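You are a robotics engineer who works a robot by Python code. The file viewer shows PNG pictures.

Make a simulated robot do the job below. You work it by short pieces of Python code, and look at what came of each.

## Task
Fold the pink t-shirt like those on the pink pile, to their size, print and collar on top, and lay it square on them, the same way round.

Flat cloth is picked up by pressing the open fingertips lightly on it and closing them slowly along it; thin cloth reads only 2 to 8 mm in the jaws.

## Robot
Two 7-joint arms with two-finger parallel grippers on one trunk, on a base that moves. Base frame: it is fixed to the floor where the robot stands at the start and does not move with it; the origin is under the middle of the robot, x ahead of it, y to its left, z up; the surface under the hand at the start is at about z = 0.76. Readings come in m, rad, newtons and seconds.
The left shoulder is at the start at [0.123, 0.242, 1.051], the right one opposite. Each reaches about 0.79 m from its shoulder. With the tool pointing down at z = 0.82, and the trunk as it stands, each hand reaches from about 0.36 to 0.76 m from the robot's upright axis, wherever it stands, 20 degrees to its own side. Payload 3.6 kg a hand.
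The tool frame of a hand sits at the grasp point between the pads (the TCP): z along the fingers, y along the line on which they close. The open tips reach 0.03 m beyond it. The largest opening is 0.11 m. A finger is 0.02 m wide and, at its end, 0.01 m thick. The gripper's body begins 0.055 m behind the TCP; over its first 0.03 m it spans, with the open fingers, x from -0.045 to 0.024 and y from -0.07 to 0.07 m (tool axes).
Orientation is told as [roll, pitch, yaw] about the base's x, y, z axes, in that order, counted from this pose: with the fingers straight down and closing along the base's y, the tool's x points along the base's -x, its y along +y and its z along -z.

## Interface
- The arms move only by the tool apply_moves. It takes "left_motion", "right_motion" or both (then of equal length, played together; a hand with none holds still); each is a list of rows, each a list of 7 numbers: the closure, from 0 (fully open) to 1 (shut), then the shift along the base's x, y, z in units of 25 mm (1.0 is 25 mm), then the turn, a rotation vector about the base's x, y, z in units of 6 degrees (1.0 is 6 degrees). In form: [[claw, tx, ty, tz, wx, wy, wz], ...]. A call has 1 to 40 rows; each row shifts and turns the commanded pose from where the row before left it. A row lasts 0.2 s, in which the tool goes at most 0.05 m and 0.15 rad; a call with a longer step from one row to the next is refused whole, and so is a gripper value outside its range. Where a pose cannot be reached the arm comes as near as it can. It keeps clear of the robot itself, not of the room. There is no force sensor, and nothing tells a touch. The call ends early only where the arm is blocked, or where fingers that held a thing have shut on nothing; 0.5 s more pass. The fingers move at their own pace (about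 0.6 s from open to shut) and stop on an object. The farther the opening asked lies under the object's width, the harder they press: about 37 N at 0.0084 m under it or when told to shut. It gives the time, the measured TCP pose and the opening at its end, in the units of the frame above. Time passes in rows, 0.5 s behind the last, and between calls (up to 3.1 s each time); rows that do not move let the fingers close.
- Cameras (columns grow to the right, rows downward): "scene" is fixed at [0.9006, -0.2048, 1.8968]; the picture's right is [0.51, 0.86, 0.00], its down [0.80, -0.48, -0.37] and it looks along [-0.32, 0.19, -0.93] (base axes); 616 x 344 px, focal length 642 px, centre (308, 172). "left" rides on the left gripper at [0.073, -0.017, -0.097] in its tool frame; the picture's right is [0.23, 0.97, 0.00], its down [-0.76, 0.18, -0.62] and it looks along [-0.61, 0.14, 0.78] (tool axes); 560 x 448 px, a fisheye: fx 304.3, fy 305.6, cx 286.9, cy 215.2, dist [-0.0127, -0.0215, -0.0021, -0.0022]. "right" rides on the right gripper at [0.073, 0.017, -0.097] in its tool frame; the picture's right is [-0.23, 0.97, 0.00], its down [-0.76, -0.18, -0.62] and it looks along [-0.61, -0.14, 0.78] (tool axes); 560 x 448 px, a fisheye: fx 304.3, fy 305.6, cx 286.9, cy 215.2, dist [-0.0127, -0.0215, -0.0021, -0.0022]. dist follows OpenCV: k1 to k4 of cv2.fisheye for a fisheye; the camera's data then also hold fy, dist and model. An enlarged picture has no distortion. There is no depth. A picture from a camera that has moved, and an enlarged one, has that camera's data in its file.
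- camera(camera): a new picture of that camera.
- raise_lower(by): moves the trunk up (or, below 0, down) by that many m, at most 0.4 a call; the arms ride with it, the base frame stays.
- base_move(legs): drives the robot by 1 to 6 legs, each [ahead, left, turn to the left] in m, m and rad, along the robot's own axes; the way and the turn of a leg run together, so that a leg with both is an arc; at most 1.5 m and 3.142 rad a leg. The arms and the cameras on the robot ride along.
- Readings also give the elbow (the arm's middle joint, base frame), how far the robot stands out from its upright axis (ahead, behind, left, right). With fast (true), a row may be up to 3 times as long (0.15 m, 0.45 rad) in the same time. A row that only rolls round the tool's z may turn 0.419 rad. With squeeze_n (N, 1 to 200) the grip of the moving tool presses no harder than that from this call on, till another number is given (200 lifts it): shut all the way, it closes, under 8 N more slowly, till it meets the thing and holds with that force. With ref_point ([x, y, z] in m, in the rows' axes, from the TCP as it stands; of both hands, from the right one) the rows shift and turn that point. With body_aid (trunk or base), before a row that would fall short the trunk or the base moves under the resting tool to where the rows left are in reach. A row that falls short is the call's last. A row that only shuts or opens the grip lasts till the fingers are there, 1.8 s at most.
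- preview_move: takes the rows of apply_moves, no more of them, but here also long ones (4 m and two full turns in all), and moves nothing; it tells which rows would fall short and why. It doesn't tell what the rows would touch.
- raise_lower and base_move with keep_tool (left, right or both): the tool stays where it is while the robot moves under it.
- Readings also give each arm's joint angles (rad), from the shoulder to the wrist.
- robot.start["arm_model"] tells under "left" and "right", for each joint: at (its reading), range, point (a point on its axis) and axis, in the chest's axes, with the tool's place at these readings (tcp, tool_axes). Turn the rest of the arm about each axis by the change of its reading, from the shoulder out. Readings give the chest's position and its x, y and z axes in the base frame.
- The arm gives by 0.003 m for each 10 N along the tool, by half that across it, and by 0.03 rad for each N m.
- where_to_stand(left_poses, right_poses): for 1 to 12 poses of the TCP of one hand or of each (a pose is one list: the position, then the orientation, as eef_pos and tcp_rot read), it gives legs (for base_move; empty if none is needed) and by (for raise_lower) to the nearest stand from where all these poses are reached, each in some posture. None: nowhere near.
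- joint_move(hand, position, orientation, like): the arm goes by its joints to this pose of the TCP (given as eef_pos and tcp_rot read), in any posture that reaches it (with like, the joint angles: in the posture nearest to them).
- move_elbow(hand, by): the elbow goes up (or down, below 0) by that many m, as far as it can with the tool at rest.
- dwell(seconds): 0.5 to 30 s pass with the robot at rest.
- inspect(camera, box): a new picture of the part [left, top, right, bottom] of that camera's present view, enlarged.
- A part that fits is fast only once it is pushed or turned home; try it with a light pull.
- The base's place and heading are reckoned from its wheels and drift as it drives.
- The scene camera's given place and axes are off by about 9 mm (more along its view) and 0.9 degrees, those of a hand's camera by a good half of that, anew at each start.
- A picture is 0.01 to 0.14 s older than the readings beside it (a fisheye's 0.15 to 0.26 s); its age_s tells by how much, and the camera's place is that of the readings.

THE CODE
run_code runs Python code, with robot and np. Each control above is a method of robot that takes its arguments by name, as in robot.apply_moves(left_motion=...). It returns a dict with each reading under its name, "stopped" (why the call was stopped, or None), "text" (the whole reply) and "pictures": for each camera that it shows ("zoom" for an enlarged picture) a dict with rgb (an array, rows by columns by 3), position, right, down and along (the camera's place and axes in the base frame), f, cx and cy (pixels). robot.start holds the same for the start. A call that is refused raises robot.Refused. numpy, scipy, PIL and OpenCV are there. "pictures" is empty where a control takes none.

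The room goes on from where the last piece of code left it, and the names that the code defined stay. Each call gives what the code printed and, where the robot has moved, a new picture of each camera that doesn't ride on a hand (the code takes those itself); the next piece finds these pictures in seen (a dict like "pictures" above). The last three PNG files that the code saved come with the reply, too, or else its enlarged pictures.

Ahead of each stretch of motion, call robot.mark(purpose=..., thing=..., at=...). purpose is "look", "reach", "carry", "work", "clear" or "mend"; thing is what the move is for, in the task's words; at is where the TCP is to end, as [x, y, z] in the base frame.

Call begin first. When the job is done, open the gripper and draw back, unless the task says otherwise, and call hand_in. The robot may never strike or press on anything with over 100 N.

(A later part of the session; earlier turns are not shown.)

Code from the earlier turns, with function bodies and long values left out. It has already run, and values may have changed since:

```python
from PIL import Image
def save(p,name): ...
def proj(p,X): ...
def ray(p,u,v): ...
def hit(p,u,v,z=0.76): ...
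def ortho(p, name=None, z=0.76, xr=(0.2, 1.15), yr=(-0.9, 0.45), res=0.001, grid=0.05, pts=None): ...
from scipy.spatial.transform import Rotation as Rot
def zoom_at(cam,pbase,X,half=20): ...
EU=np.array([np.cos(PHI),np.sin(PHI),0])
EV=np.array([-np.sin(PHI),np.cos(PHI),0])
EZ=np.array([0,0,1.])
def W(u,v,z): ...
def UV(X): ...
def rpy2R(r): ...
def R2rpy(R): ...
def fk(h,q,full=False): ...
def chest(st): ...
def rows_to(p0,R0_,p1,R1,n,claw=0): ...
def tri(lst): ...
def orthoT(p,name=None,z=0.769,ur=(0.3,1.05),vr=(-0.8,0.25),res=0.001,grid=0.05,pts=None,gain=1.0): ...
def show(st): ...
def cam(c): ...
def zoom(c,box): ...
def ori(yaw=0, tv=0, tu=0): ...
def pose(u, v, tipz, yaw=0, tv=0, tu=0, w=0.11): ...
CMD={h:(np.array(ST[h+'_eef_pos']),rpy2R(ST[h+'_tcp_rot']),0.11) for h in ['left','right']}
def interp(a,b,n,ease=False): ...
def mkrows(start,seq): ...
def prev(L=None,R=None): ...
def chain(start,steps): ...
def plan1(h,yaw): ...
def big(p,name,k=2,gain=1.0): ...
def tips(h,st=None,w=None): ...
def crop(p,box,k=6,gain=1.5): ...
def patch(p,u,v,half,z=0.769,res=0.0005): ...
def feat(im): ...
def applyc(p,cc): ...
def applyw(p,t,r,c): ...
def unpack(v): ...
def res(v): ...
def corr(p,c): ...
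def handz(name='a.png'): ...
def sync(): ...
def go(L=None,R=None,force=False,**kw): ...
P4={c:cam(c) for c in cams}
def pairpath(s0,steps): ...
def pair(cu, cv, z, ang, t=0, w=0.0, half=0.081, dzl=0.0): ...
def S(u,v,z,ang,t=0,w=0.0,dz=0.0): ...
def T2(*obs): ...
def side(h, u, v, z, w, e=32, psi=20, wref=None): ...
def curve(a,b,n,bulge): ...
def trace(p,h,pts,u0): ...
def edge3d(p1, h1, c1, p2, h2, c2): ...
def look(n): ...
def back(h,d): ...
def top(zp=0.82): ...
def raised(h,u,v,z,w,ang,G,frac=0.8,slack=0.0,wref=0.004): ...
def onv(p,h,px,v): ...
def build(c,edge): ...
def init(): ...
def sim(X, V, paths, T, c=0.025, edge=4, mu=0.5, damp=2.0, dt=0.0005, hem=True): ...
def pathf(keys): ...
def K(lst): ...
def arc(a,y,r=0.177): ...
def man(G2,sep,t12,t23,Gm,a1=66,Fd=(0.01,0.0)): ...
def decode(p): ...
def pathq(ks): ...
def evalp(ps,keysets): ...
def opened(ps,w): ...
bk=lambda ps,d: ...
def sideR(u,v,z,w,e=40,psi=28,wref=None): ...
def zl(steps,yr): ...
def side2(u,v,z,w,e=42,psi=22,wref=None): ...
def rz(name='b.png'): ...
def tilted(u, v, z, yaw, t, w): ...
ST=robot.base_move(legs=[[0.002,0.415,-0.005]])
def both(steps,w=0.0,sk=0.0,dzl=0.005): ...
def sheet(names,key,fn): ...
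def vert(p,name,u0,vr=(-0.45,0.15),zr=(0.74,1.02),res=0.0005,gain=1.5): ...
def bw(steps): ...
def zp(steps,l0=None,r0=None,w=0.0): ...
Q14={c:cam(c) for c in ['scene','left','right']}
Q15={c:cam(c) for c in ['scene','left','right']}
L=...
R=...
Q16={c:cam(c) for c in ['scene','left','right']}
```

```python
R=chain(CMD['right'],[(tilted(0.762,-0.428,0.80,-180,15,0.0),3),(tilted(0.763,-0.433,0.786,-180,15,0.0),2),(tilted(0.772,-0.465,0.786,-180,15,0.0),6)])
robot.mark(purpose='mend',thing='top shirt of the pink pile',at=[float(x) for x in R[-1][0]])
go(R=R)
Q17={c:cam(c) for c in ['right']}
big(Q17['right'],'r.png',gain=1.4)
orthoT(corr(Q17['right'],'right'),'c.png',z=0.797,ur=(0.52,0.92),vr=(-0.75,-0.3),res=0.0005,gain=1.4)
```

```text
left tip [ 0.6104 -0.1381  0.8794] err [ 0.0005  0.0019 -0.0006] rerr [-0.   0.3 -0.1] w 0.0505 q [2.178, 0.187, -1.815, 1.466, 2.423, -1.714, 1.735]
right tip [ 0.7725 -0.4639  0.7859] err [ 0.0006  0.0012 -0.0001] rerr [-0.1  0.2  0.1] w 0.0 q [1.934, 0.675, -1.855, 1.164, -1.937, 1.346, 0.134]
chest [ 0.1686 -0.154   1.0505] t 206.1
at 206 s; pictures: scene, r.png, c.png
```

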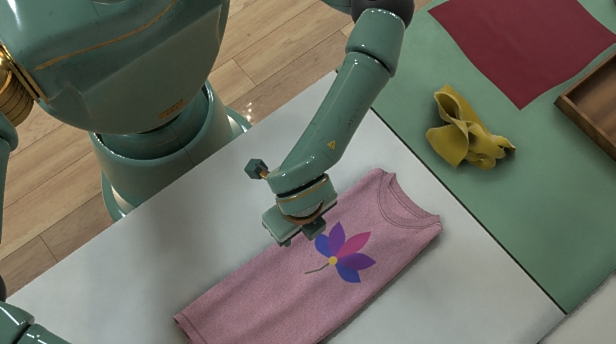

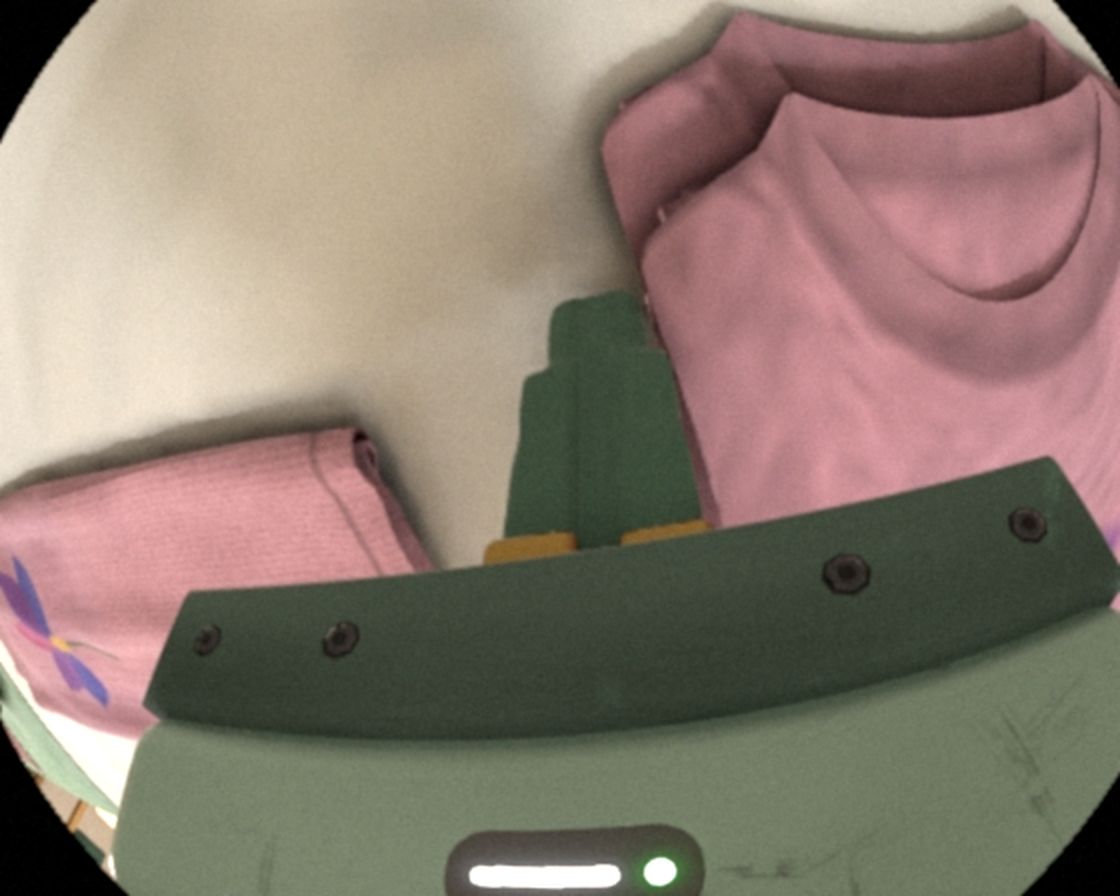

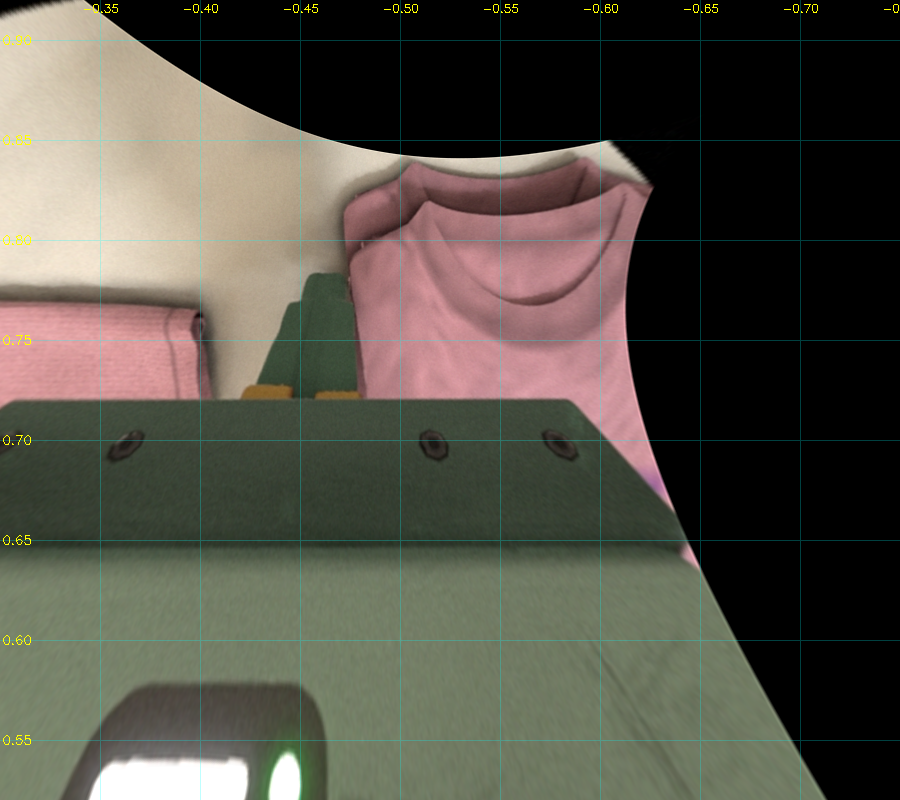

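```python
R=chain(CMD['right'],[(tilted(0.765,-0.458,0.82,-180,15,0.0),2),(tilted(0.66,-0.49,0.885,-180,12,0.0),4)])
robot.mark(purpose='mend',thing='top shirt of the pink pile',at=[float(x) for x in tilted(0.585,-0.51,0.787,-180,0,0.0)[0]])
go(R=R)
Q18={c:cam(c) for c in ['right']}
big(Q18['right'],'r.png',gain=1.4)
orthoT(corr(Q18['right'],'right'),'c.png',z=0.797,ur=(0.52,0.92),vr=(-0.75,-0.3),res=0.0005,gain=1.4)
```

```text
left tip [ 0.6103 -0.138   0.8793] err [ 0.0005  0.002  -0.0007] rerr [-0.1  0.4  0. ] w 0.0505 q [2.175, 0.187, -1.815, 1.464, 2.421, -1.714, 1.733]
right tip [ 0.6606 -0.4891  0.8846] err [ 0.0005  0.0009 -0.0004] rerr [ 0.1 -0.2 -0.1] w 0.0 q [2.26, 1.011, -1.929, 1.705, -1.986, 1.616, 0.199]
chest [ 0.1682 -0.1537  1.0515] t 207.8
at 208 s; pictures: scene, r.png, c.png
```

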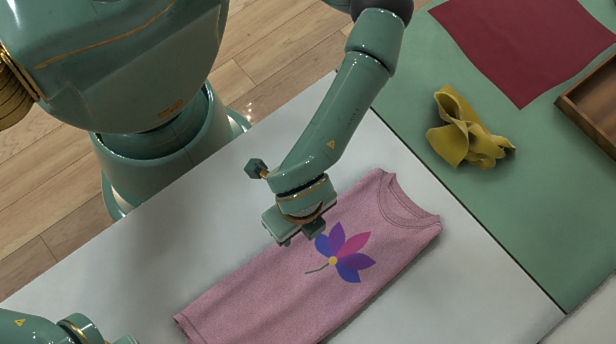

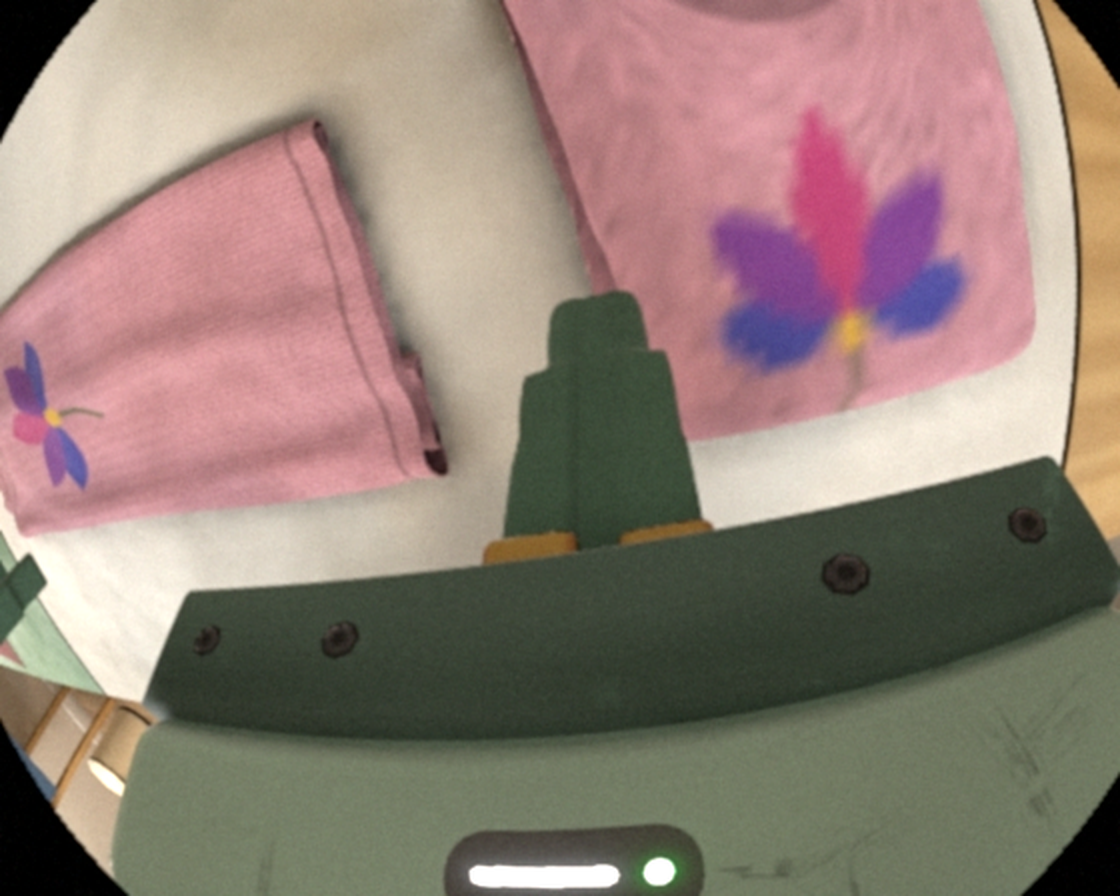

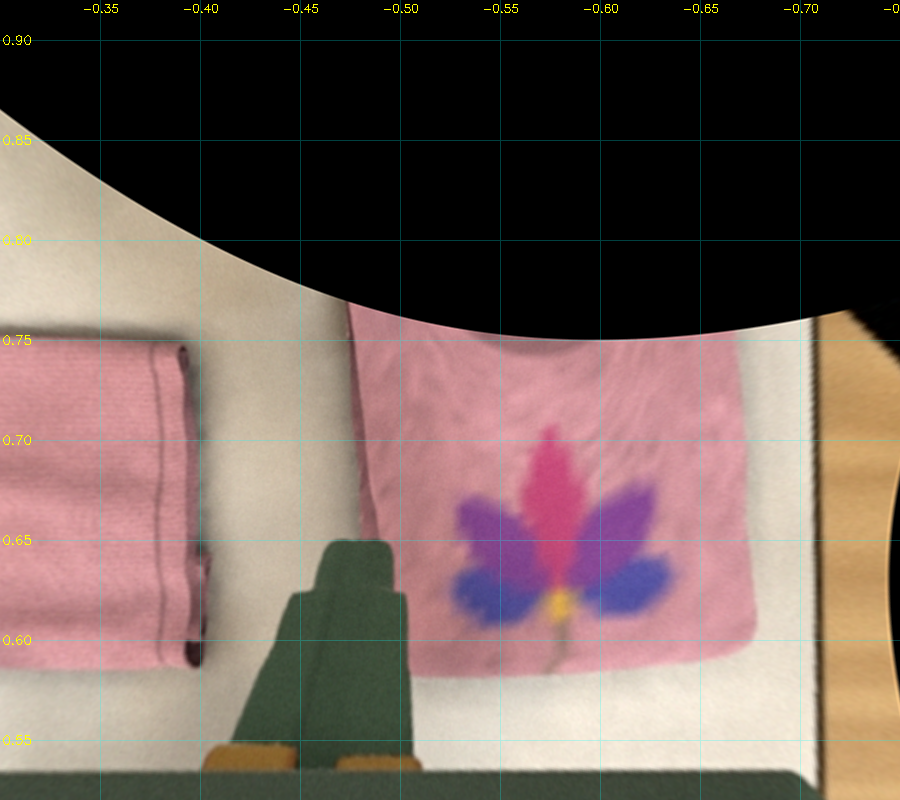

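```python
R=chain(CMD['right'],[(tilted(0.558,-0.517,0.83,-180,3,0.0),4),(tilted(0.558,-0.52,0.787,-180,0,0.0),2),(tilted(0.589,-0.52,0.787,-180,0,0.0),5),(tilted(0.578,-0.515,0.80,-180,0,0.0),1),(tilted(0.585,-0.50,0.85,-180,0,0.01),2),(tilted(0.665,-0.45,0.925,-180,0,0.03),4)])
go(R=R)
Q19={c:cam(c) for c in ['right']}
big(Q19['right'],'r.png',gain=1.4)
orthoT(corr(Q19['right'],'right'),'c.png',z=0.797,ur=(0.52,0.92),vr=(-0.75,-0.3),res=0.0005,gain=1.4)
```

```text
left tip [ 0.6102 -0.1382  0.8795] err [ 0.0004  0.0018 -0.0005] rerr [-0.   0.3 -0.1] w 0.0505 q [2.178, 0.187, -1.815, 1.466, 2.423, -1.714, 1.735]
right tip [ 0.6656 -0.4492  0.9247] err [ 0.0007  0.0009 -0.0003] rerr [-0.2  0.1 -0.1] w 0.0301 q [2.314, 0.77, -1.948, 1.436, -1.864, 1.899, 0.005]
chest [ 0.1684 -0.1539  1.0508] t 211.8
at 212 s; pictures: scene, r.png, c.png
```

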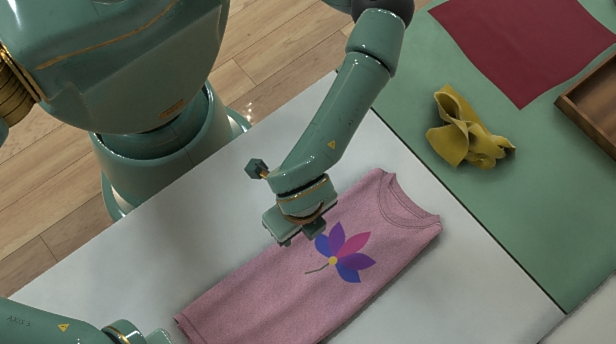

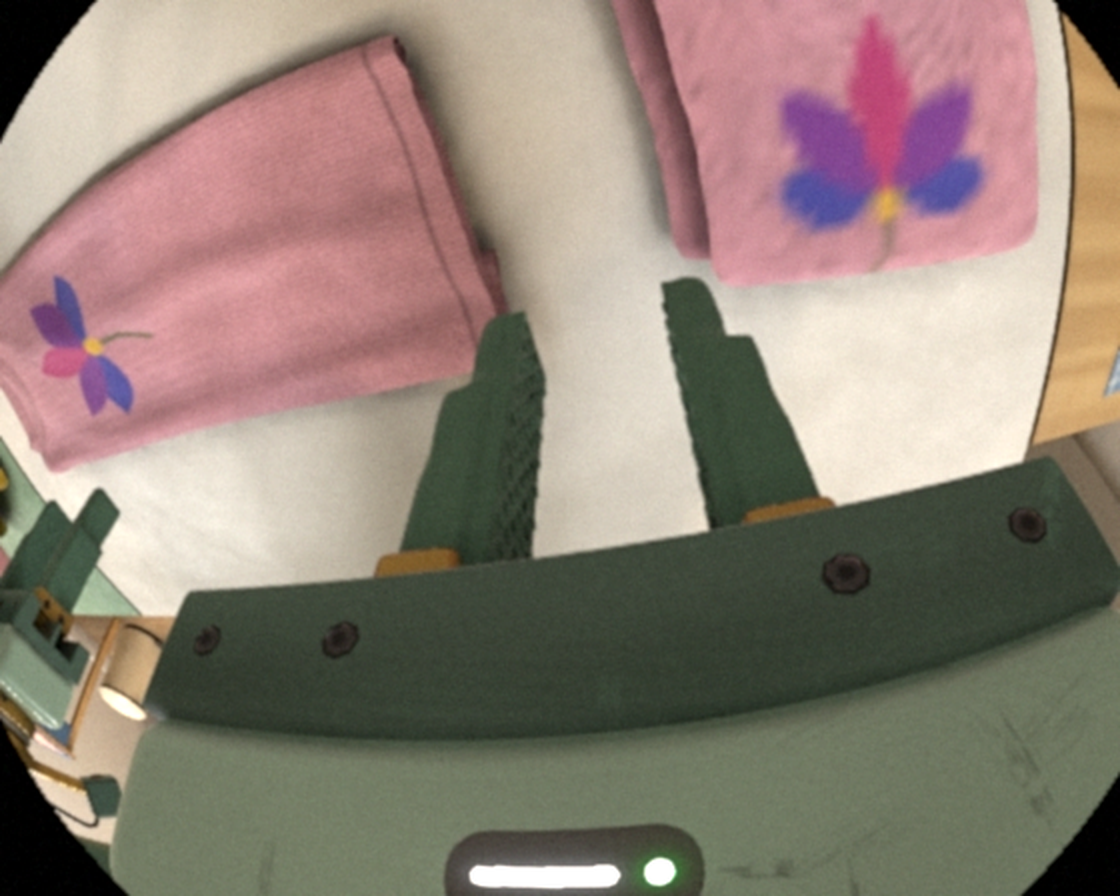

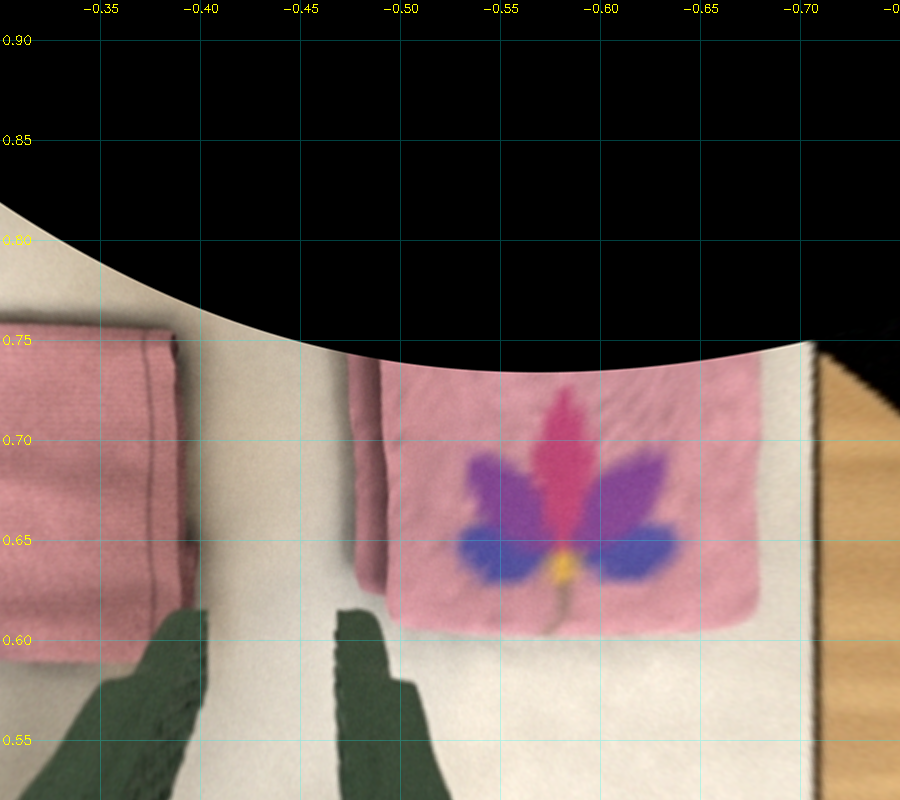

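```python
def pair(cu,cv,z,ang,t=0,w=0.0,half=0.045,dzl=0.0,sl=12,sr=12):
    a=np.radians(ang);d=np.array([np.cos(a),np.sin(a)]);ax=d[0]*EU+d[1]*EV
    Rt=Rot.from_rotvec(ax*np.radians(t)).as_matrix();out=[]
    for sg,yaw,dz,s in [(-1,ang,dzl,sl),(1,ang-180,0,sr)]:
        R0=ori(yaw);R0=Rot.from_rotvec(R0[:,1]*np.radians(-s)).as_matrix()@R0
        Rm=Rt@R0;out.append((W(cu+sg*half*d[0],cv+sg*half*d[1],z+dz)-0.03*Rm[:,2],Rm,w))
    return out
M=np.array([EU,EV,EZ])
l,r=pair(0.667,-0.152,0.77,0,0,0.05);print(M@l[1][:,2],M@r[1][:,2])
for half,sl,sr in [(0.045,12,12),(0.045,16,8),(0.04,15,15),(0.05,14,6),(0.05,10,10)]:
    l1,r1=pair(0.667,-0.152,0.85,0,0,0.05,half,0,sl,sr);l2,r2=pair(0.667,-0.152,0.766,0,0,0.05,half,0,sl,sr)
    L=chain(CMD['left'],[(l1,10),(l2,4)]);R=chain(CMD['right'],[(r1,10),(r2,4)])
    print(half,sl,sr);prev(L,R)
```

```text
[ 0.2079  0.     -0.9781] [-0.2079 -0.     -0.9781]
0.045 12 12
right hand would fall short: row 10 (row 10: the arm is stretched; short by 0.026 m and 0.017 rad; the last pose is in reach with the trunk moved by -0.05 m; with body_aid the robot looks for a place from which the rows are in reach)
0.045 16 8
right hand would fall short: row 10 (row 10: the arm is stretched; short by 0.003 m and 0.0 rad; the last pose is in reach with the trunk moved by -0.05 m; with body_aid the robot looks for a place from which the rows are in reach)
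0.04 15 15
right hand would fall short: row 9, 10 (row 9: the arm is stretched; short by 0.004 m and 0.0 rad; no clear posture reaches the last pose from here; it does with the base 0.071 m ahead and 0.071 to the left; it does with the tool turned by [0.401, -0.314, -0.105] rad about the base axes; with body_aid the robot looks for a place from which the rows are in reach)
0.05 14 6
right hand would fall short: row 11 (row 11: the arm would meet the other arm; short by 0.015 m and 0.0 rad; the last pose is in reach with the trunk moved by -0.05 m; with body_aid the robot looks for a place from which the rows are in reach)
0.05 10 10
right hand would fall short: row 10 (row 10: the arm is stretched; short by 0.021 m and 0.017 rad; the last pose is in reach with the trunk moved by -0.05 m; with body_aid the robot looks for a place from which the rows are in reach)
at 212 s; pictures: scene
```

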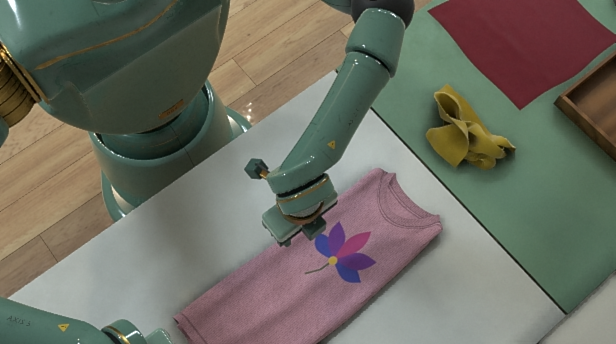

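```python
def pv(L,R):
    return robot.preview_move(left_motion=mkrows(CMD['left'],L),right_motion=mkrows(CMD['right'],R))['text']
for s in [0,8,12,16,20,25]:
    res=[]
    for half in [0.065,0.06,0.055,0.05,0.045,0.04,0.035,0.03]:
        l1,r1=pair(0.57,-0.152,0.80,0,0,0.05,0.08,0,s,s);l2,r2=pair(0.57,-0.152,0.78,0,0,0.05,half,0,s,s)
        L=chain(CMD['left'],[(l1,10),(l2,4)]);R=chain(CMD['right'],[(r1,10),(r2,4)])
        t=pv(L,R)
        if 'every row' not in t: print(s,half,t[:170]);break
    else: print(s,'all ok')
```

```text
0 0.04 left hand would fall short: row 13 (row 13: the arm would meet the other arm; short by 0.004 m and 0.0 rad; another posture of the arm reaches the last pose; with body_ai
8 all ok
12 all ok
16 all ok
20 all ok
25 0.065 right hand would fall short: row 10 (row 10: the arm is stretched; short by 0.007 m and 0.017 rad; the last pose is in reach with the trunk moved by -0.05 m; with body_ai
at 212 s; pictures: scene
```

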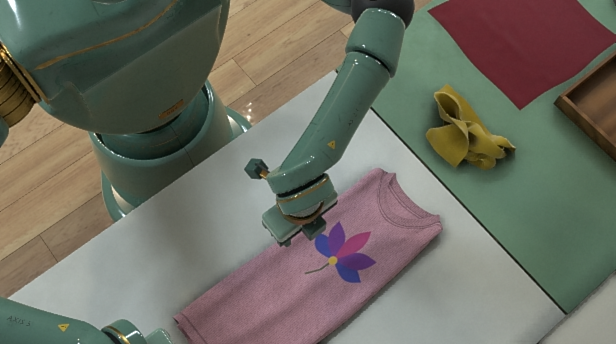

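```python
def S(u,v,z,ang,t=0,w=0.0,dz=0.0,half=0.040,sl=13,sr=5): return (u,v,z,ang,t,w,half,dz,sl,sr)
for sl,sr in [(9,9),(11,7),(13,5)]:
    k=dict(sl=sl,sr=sr)
    s0=S(0.667,-0.152,0.81,0,0,0.05,**k)
    l1,r1=pair(*s0)
    L0=chain(CMD['left'],[(l1,10)]);R0=chain(CMD['right'],[(r1,10)])
    L1,R1=pairpath(s0,[(S(0.667,-0.152,0.766,0,0,0.05,**k),2),(S(0.667,-0.148,0.86,0,**k),3),(S(0.665,-0.14,0.96,0,**k),3),(S(0.66,-0.135,1.02,-8,**k),2),(S(0.68,-0.153,1.06,-50,10,**k),6),(S(0.715,-0.158,1.072,-90,20,sl=9,sr=9),6)])
    print(sl,sr,pv(L0+L1,R0+R1))
```

```text
Traceback (most recent call last):
  File "code29", line 11, in pairpath
    l,r=pair(*(a+(b-a)*i/n));L.append(l);R.append(r)
        ~~~~^^^^^^^^^^^^^^^^
  File "code118", line 5, in pair
    R0=ori(yaw);R0=Rot.from_rotvec(R0[:,1]*np.radians(-s)).as_matrix()@R0
  File "code13", line 23, in ori
    return Rot.from_rotvec(EU*np.radians(tu)).as_matrix()@Rot.from_rotvec(-EV*np.radians(tv)).as_matrix()@rpy2R([0,0,PHI+np.radians(yaw)])
                                                                                                          ~~~~~^^^^^^^^^^^^^^^^^^^^^^^^^^^
  File "code9", line 4, in rpy2R
    def rpy2R(r): return Rot.from_euler('xyz',r).as_matrix()@R0
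                         ~~~~~~~~~~~~~~~~~~~~~~~~~~~~~~~~~~~^~~
ValueError: setting an array element with a sequence. The requested array has an inhomogeneous shape after 2 dimensions. The detected shape was (10, 3) + inhomogeneous part.
at 212 s; pictures: none, as the robot has not moved
```

```python
R0=np.diag([-1.0,1.0,-1.0])
for h in ['left','right']: print(h,np.abs(rpy2R(ST[h+'_tcp_rot'])-CMD[h][1]).max())
import types
used=set()
for n_,f_ in list(globals().items()):
    if isinstance(f_,types.FunctionType) and f_.__code__.co_filename.startswith('code'):
        def walk(c):
            for x in c.co_names: used.add(x)
            for cc in c.co_consts:
                if isinstance(cc,types.CodeType): walk(cc)
        walk(f_.__code__)
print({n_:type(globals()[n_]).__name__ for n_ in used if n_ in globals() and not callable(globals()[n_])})
for sl,sr in [(9,9),(11,7),(13,5)]:
    kk_=dict(sl=sl,sr=sr)
    s0=S(0.667,-0.152,0.81,0,0,0.05,**kk_)
    l1,r1=pair(*s0)
    La=chain(CMD['left'],[(l1,10)]);Ra=chain(CMD['right'],[(r1,10)])
    Lb,Rb=pairpath(s0,[(S(0.667,-0.152,0.766,0,0,0.05,**kk_),2),(S(0.667,-0.148,0.86,0,**kk_),3),(S(0.665,-0.14,0.96,0,**kk_),3),(S(0.66,-0.135,1.02,-8,**kk_),2),(S(0.68,-0.153,1.06,-50,10,**kk_),6),(S(0.715,-0.158,1.072,-90,20,sl=9,sr=9),6)])
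    print(sl,sr,pv(La+Lb,Ra+Rb))
```

```text
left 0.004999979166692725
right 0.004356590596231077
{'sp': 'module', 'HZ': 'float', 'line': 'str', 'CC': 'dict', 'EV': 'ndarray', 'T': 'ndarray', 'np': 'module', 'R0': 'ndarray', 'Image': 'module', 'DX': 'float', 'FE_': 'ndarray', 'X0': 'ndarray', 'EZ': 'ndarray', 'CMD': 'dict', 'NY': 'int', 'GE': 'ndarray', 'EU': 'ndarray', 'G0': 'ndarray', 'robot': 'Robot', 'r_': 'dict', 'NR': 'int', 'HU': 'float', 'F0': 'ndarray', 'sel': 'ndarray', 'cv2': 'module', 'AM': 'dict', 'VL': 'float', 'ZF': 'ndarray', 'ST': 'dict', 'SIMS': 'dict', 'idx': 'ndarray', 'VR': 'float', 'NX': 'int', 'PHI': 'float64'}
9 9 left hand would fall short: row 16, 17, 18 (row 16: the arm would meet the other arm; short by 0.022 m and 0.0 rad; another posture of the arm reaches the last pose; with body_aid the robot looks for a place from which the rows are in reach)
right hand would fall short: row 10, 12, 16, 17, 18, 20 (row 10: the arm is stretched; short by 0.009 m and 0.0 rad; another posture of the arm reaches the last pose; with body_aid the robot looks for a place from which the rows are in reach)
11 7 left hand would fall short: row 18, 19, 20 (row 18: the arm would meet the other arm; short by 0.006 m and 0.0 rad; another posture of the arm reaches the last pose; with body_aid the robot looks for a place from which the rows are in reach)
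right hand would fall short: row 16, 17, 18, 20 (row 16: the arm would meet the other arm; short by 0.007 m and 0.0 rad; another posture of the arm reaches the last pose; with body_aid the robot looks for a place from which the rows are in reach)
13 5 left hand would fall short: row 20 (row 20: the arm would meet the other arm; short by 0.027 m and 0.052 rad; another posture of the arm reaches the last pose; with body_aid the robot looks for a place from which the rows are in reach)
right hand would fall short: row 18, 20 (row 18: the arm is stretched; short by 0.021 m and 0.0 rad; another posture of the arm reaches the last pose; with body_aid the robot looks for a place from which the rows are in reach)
at 212 s; pictures: scene
```

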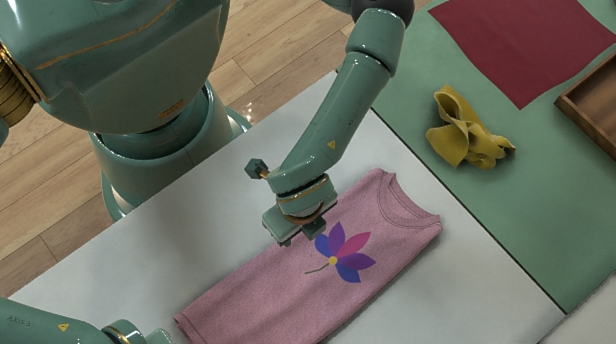

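```python
print([ (k_,v_) for k_,v_ in ST.items() if 'stand' in k_ or 'out' in k_])
bx=np.array([*ST['robot x, y, heading'][:2],0.0])
def virt(Ps,th,du=0,dv=0):
    Rz=Rot.from_rotvec([0,0,-np.radians(th)]).as_matrix()
    return [(bx+Rz@(p-bx-du*EU-dv*EV),Rz@Rm,w) for p,Rm,w in Ps]
for th in [15,25,35]:
  for sl,sr in [(9,9)]:
    kk_=dict(sl=sl,sr=sr)
    s0=S(0.667,-0.152,0.81,0,0,0.05,**kk_)
    l1,r1=pair(*s0)
    La=chain(CMD['left'],[(virt([l1],th)[0],10)]);Ra=chain(CMD['right'],[(virt([r1],th)[0],10)])
    Lb,Rb=pairpath(s0,[(S(0.667,-0.152,0.766,0,0,0.05,**kk_),2),(S(0.667,-0.148,0.86,0,**kk_),3),(S(0.667,-0.14,0.96,0,**kk_),3),(S(0.667,-0.135,1.03,0,**kk_),2)])
    Lb=virt(Lb,th);Rb=virt(Rb,th)
    l2,r2=pair(*S(0.715,-0.158,1.072,-90,20,**kk_))
    Lc=interp(Lb[-1],l2,12);Rc=interp(Rb[-1],r2,12)
    print(th,sl,sr,pv(La+Lb+Lc,Ra+Rb+Rc))
```

```text
[("right joints allow a turn about the tool's z of", [3.491, -2.967]), ('stands out', [0.7, 0.32, 0.34, 0.51])]
15 9 9 every row is in reach
25 9 9 left hand would fall short: row 9, 10, 18, 19, 20 (row 9: joint 2 at its end (1 is at the shoulder); short by 0.019 m and 0.035 rad; another posture of the arm reaches the last pose; with body_aid the robot looks for a place from which the rows are in reach)
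35 9 9 left hand would fall short: row 7, 8, 9, 10, 18, 19, 20 (row 7: joint 2 at its end (1 is at the shoulder); short by 0.024 m and 0.035 rad; another posture of the arm reaches the last pose; with body_aid the robot looks for a place from which the rows are in reach)
at 212 s; pictures: scene
```

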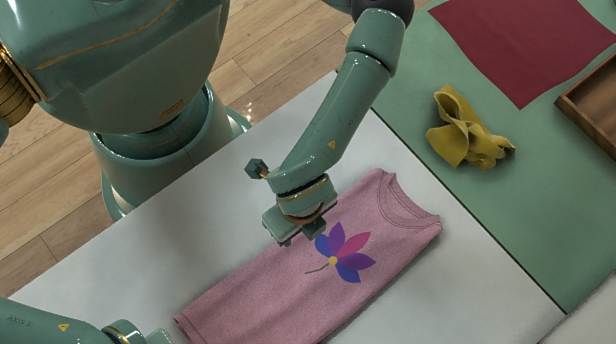

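```python
print(robot.start.get('stands out'))
print(robot.start['text'][:1500] if 'text' in robot.start else '')
def test(th,dv,du=0,sl=9,sr=9,half=0.04):
    kk_=dict(sl=sl,sr=sr,half=half)
    s0=S(0.667,-0.152,0.81,0,0,0.05,**kk_)
    l1,r1=pair(*s0)
    La=chain(CMD['left'],[(virt([l1],th,du,dv)[0],10)]);Ra=chain(CMD['right'],[(virt([r1],th,du,dv)[0],10)])
    Lb,Rb=pairpath(s0,[(S(0.667,-0.152,0.766,0,0,0.05,**kk_),2),(S(0.667,-0.148,0.86,0,**kk_),3),(S(0.667,-0.14,0.96,0,**kk_),3),(S(0.667,-0.135,1.03,0,**kk_),2)])
    Lb=virt(Lb,th,du,dv);Rb=virt(Rb,th,du,dv)
    l2,r2=pair(*S(0.715,-0.158,1.072,-90,20,**kk_))
    Lc=interp(Lb[-1],l2,12);Rc=interp(Rb[-1],r2,12)
    print(th,dv,du,pv(La+Lb+Lc,Ra+Rb+Rc)[:200])
for a_ in [(10,0),(12,0),(18,0),(20,0),(20,-0.05),(25,-0.1),(15,0,-0.01),(15,-0.02),(0,0.1),(0,0.15)]: test(*a_)
big(P4['right'],'a.png',gain=1.6)
```

```text
[0.57, 0.27, 0.43, 0.56]
time: 0.0
left_eef_pos: [0.509, 0.1179, 1.0835]
left_tcp_rot: [0.0, 0.002, 0.009]
left_grip_width: 0.11
left_joint angles: [2.489, 0.48, -1.717, 1.588, 2.857, -2.121, 1.845]
left_elbow: [0.36, 0.3599, 1.2179]
right_eef_pos: [0.4451, -0.2672, 1.0025]
right_tcp_rot: [0.0, 0.002, 0.009]
right_grip_width: 0.11
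right_joint angles: [2.674, 1.007, -2.053, 2.087, -1.723, 1.916, -2.791]
right_elbow: [0.2619, -0.492, 1.179]
trunk travel left (down, up): [-0.17, 0.593]
robot x, y, heading: [-0.0001, -0.0009, -0.002]
stands out: [0.57, 0.27, 0.43, 0.56]
chest position: [0.1041, -0.0003, 1.057]
chest axes: [[0.9577, 0.0, -0.2877], [0.0, 1.0, 0.0001], [0.2877, -0.0001, 0.9577]]
10 0 0 every row is in reach
12 0 0 every row is in reach
18 0 0 every row is in reach
20 0 0 left hand would fall short: row 19, 20 (row 19: joint 2 at its end (1 is at the shoulder); short by 0.022 m and 0.0 rad; another posture of the arm reaches the last pose; with body_aid the robot looks
20 -0.05 0 every row is in reach
25 -0.1 0 every row is in reach
15 0 -0.01 every row is in reach
15 -0.02 0 every row is in reach
0 0.1 0 left hand would fall short: row 20 (row 20: the arm would meet the other arm; short by 0.022 m and 0.0 rad; another posture of the arm reaches the last pose; with body_aid the robot looks for a place 
0 0.15 0 left hand would fall short: row 15, 16, 18, 20 (row 15: the arm would meet the other arm; short by 0.005 m and 0.0 rad; another posture of the arm reaches the last pose; with body_aid the robot looks
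at 212 s; pictures: scene, a.png
```

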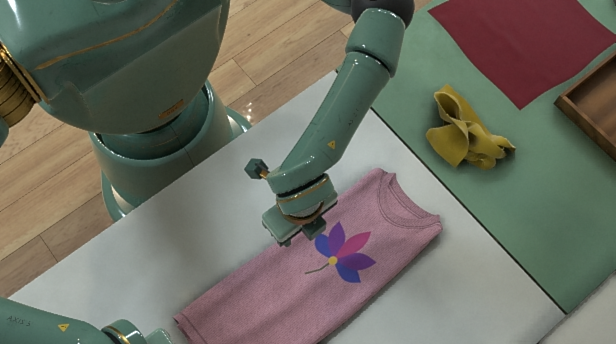

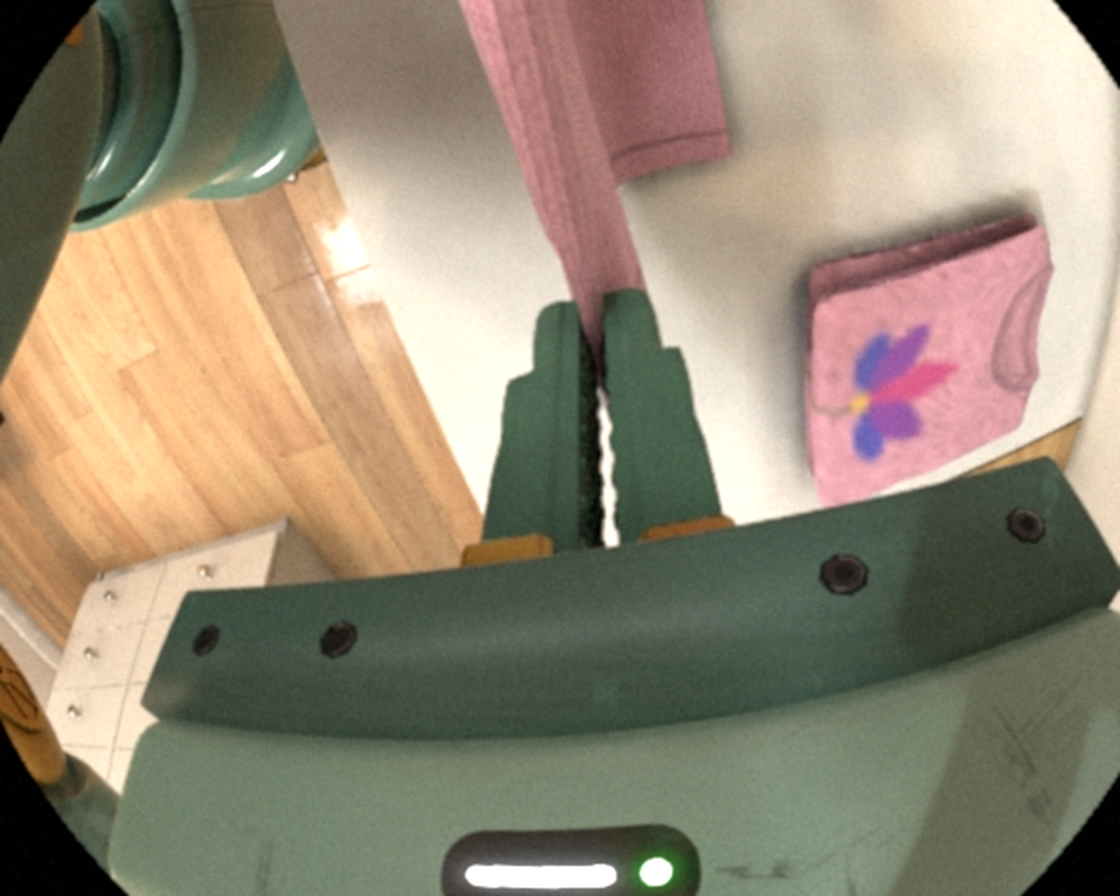

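```python
robot.mark(purpose='reach',thing='pink t-shirt',at=[float(x) for x in pair(*S(0.667,-0.152,0.766,0,0,0.05,sl=9,sr=9))[1][0]])
ST=robot.base_move(legs=[[0,0,np.radians(13)]],keep_tool='left');sync();show(ST)
bx=np.array([*ST['robot x, y, heading'][:2],0.0])
def S(u,v,z,ang,t=0,w=0.0,dz=0.0,half=0.040,sl=9,sr=9): return (u,v,z,ang,t,w,half,dz,sl,sr)
test(0,0)
```

```text
left uvz [ 0.6103 -0.1365  0.9099] rot [-0.2  0.5  7.6] w 0.0505 q [2.115, -0.199, -1.745, 1.07, 2.464, -1.81, 1.567]
right uvz [ 0.7167 -0.3046  0.9545] rot [   0.2    0.  -159.4] w 0.0301 q [2.314, 0.771, -1.946, 1.44, -1.866, 1.897, 0.007]
base uv [ 0.0643 -0.1498] 21.14214264032738 chest [0.1812, -0.1061, 1.0507] stopped None t 214.1
0 0 0 every row is in reach
at 214 s; pictures: scene
```

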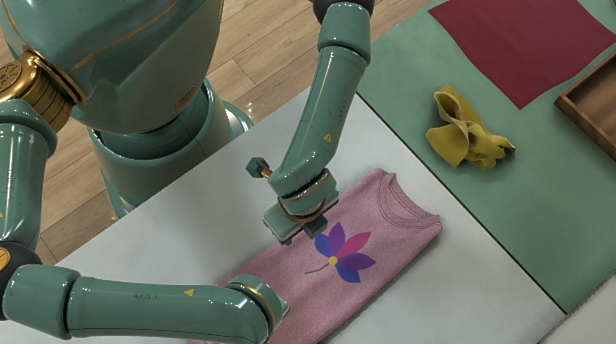

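```python
s0=S(0.667,-0.152,0.81,0,0,0.05)
l1,r1=pair(*s0)
L=interp(CMD['left'],l1,8,True);R=curve(CMD['right'],r1,8,0.012*EU)
go(L,R)
Q20={c:cam(c) for c in ['scene','left','right']}
orthoT(corr(Q20['left'],'left'),'a.png',z=0.772,ur=(0.52,0.82),vr=(-0.42,0.12),res=0.0005,gain=1.0)
orthoT(corr(Q20['right'],'right'),'c.png',z=0.772,ur=(0.52,0.82),vr=(-0.42,0.12),res=0.0005,gain=1.4)
big(zoom('scene',[220,150,420,330]),'b.png',gain=1.2)
```

```text
left tip [ 0.6274 -0.1524  0.8101] err [ 0.0005 -0.0004  0.0001] rerr [ 0.1  0.1 -0.1] w 0.0505 q [2.004, -0.216, -1.819, 1.154, 2.119, -1.557, 1.587]
right tip [ 0.7066 -0.1522  0.8101] err [-0.0004 -0.0002  0.0001] rerr [-0.   0.1 -0.2] w 0.05 q [1.984, 0.346, -1.859, 1.096, -1.794, 1.803, 0.374]
chest [ 0.1656 -0.1294  1.0507] t 216.2
at 216 s; pictures: scene, a.png, c.png, b.png
```

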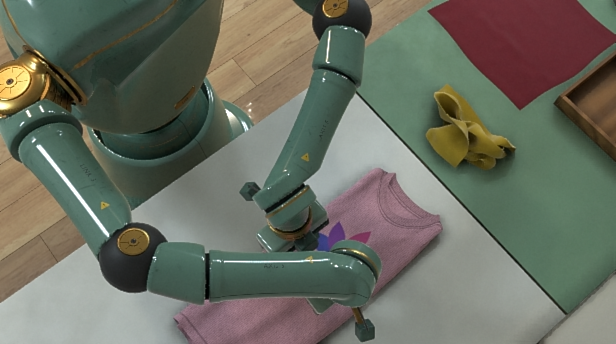

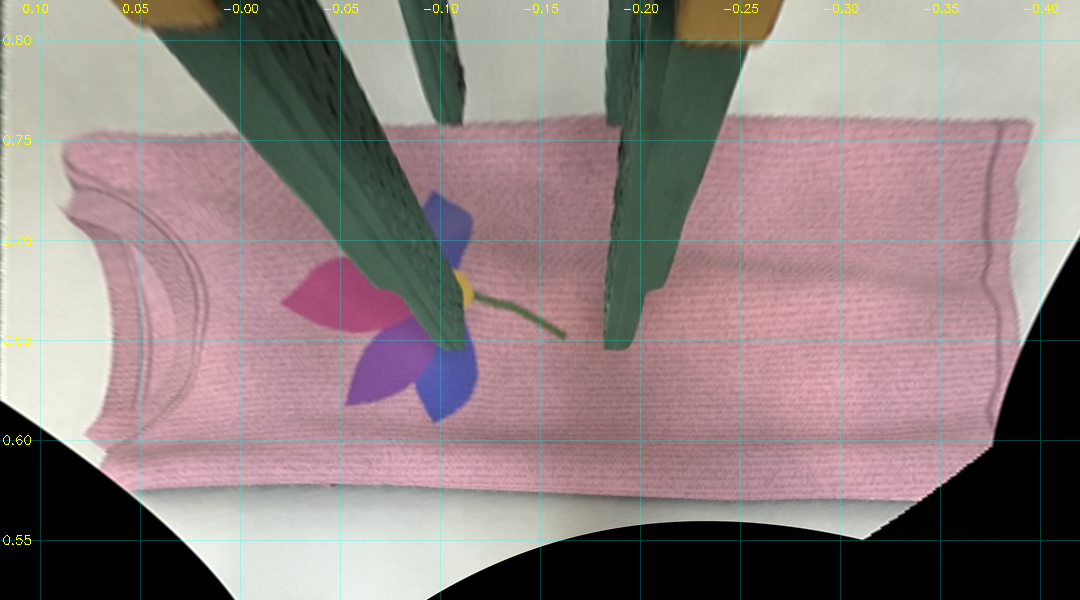

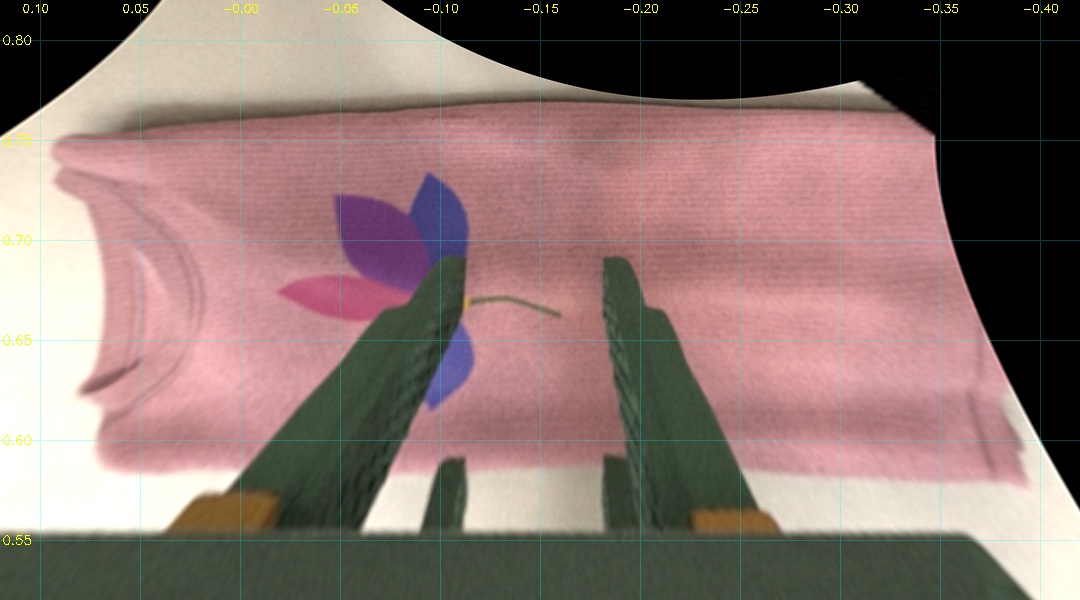

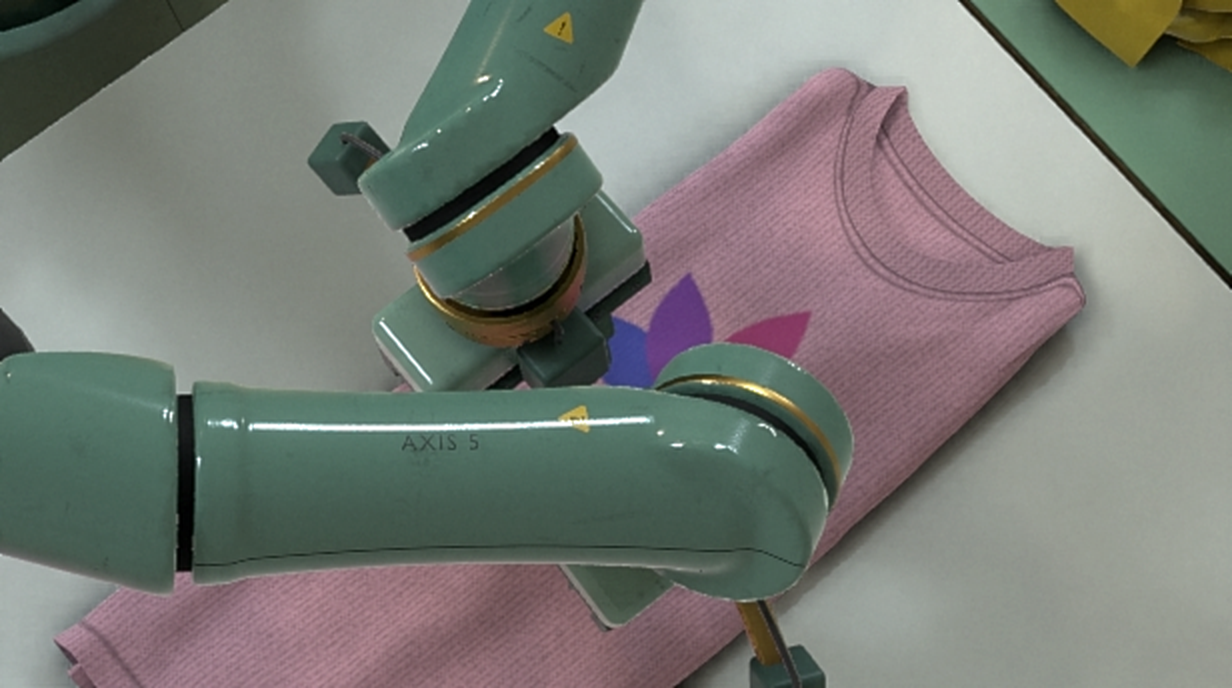

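```python
s1=S(0.669,-0.152,0.7645,0,0,0.05,dz=0.002)
L,R=pairpath(s0,[(S(0.669,-0.152,0.782,0,0,0.05),2),(s1,3)])
go(L,R)
Q21=look(0)
```

```text
left tip [ 0.6293 -0.1528  0.7674] err [ 0.0004 -0.0008  0.0009] rerr [-0.   0.1 -0.1] w 0.0505 q [1.913, -0.232, -1.854, 1.119, 2.03, -1.492, 1.559]
right tip [ 0.7086 -0.1518  0.765 ] err [-0.0004  0.0002  0.0005] rerr [ 0.  -0.  -0.1] w 0.05 q [1.895, 0.33, -1.861, 1.056, -1.808, 1.723, 0.389]
chest [ 0.1653 -0.1295  1.0507] t 218.3
at 218 s; pictures: scene, a.png, b.png
```

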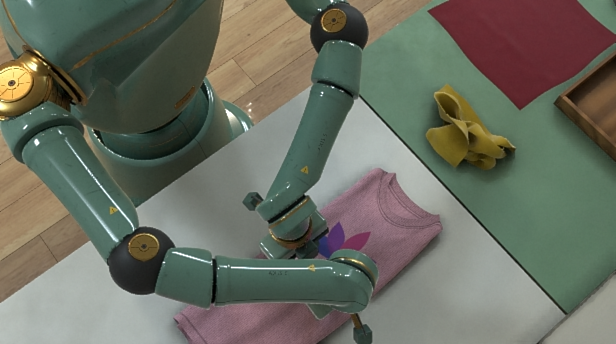

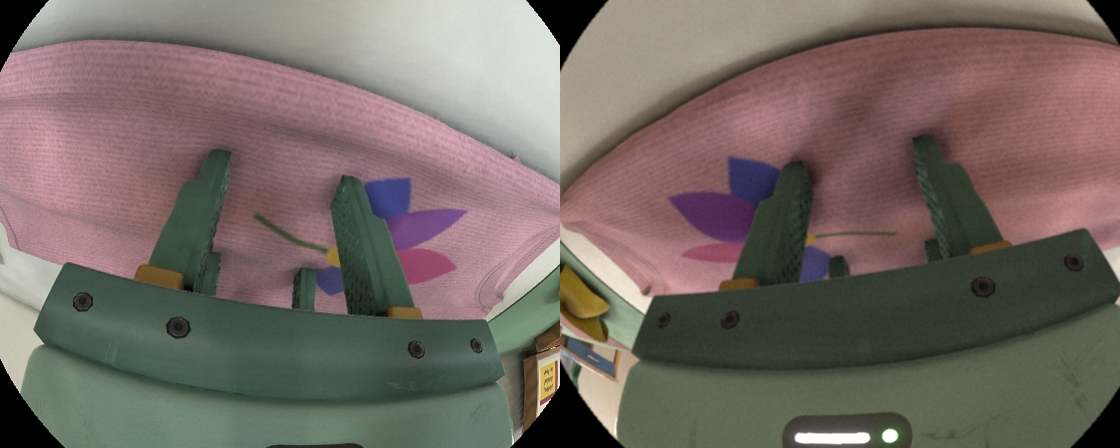

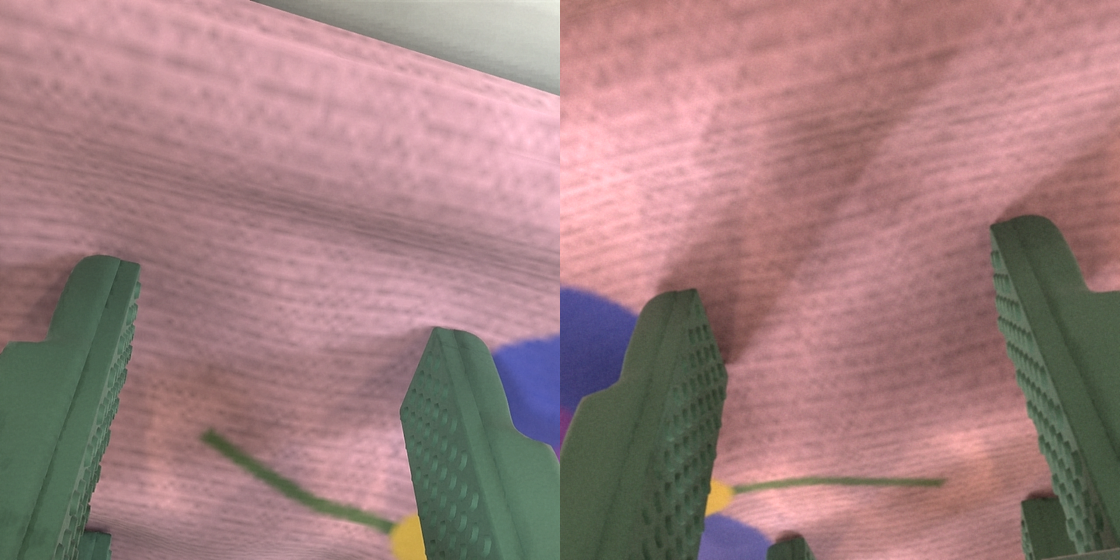

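```python
s2=S(0.669,-0.152,0.762,0,0,0.049,dz=0.0022);s3=S(0.669,-0.152,0.762,0,0,0.0,dz=0.0022)
L,R=pairpath(s1,[(s2,1),(s3,8),(s3,1)])
go(L,R)
Q22=look(0)
```

```text
left tip [ 0.6291 -0.153   0.7673] err [ 0.0001 -0.001   0.0031] rerr [-0.  0.  0.] w 0.0085 q [1.913, -0.232, -1.854, 1.119, 2.026, -1.492, 1.562]
right tip [ 0.7086 -0.1517  0.7641] err [-0.0005  0.0003  0.0021] rerr [-0.1 -0.1 -0.1] w 0.0077 q [1.894, 0.328, -1.862, 1.052, -1.81, 1.719, 0.391]
chest [ 0.1648 -0.1294  1.0506] t 226.5
at 227 s; pictures: scene, a.png, b.png
```

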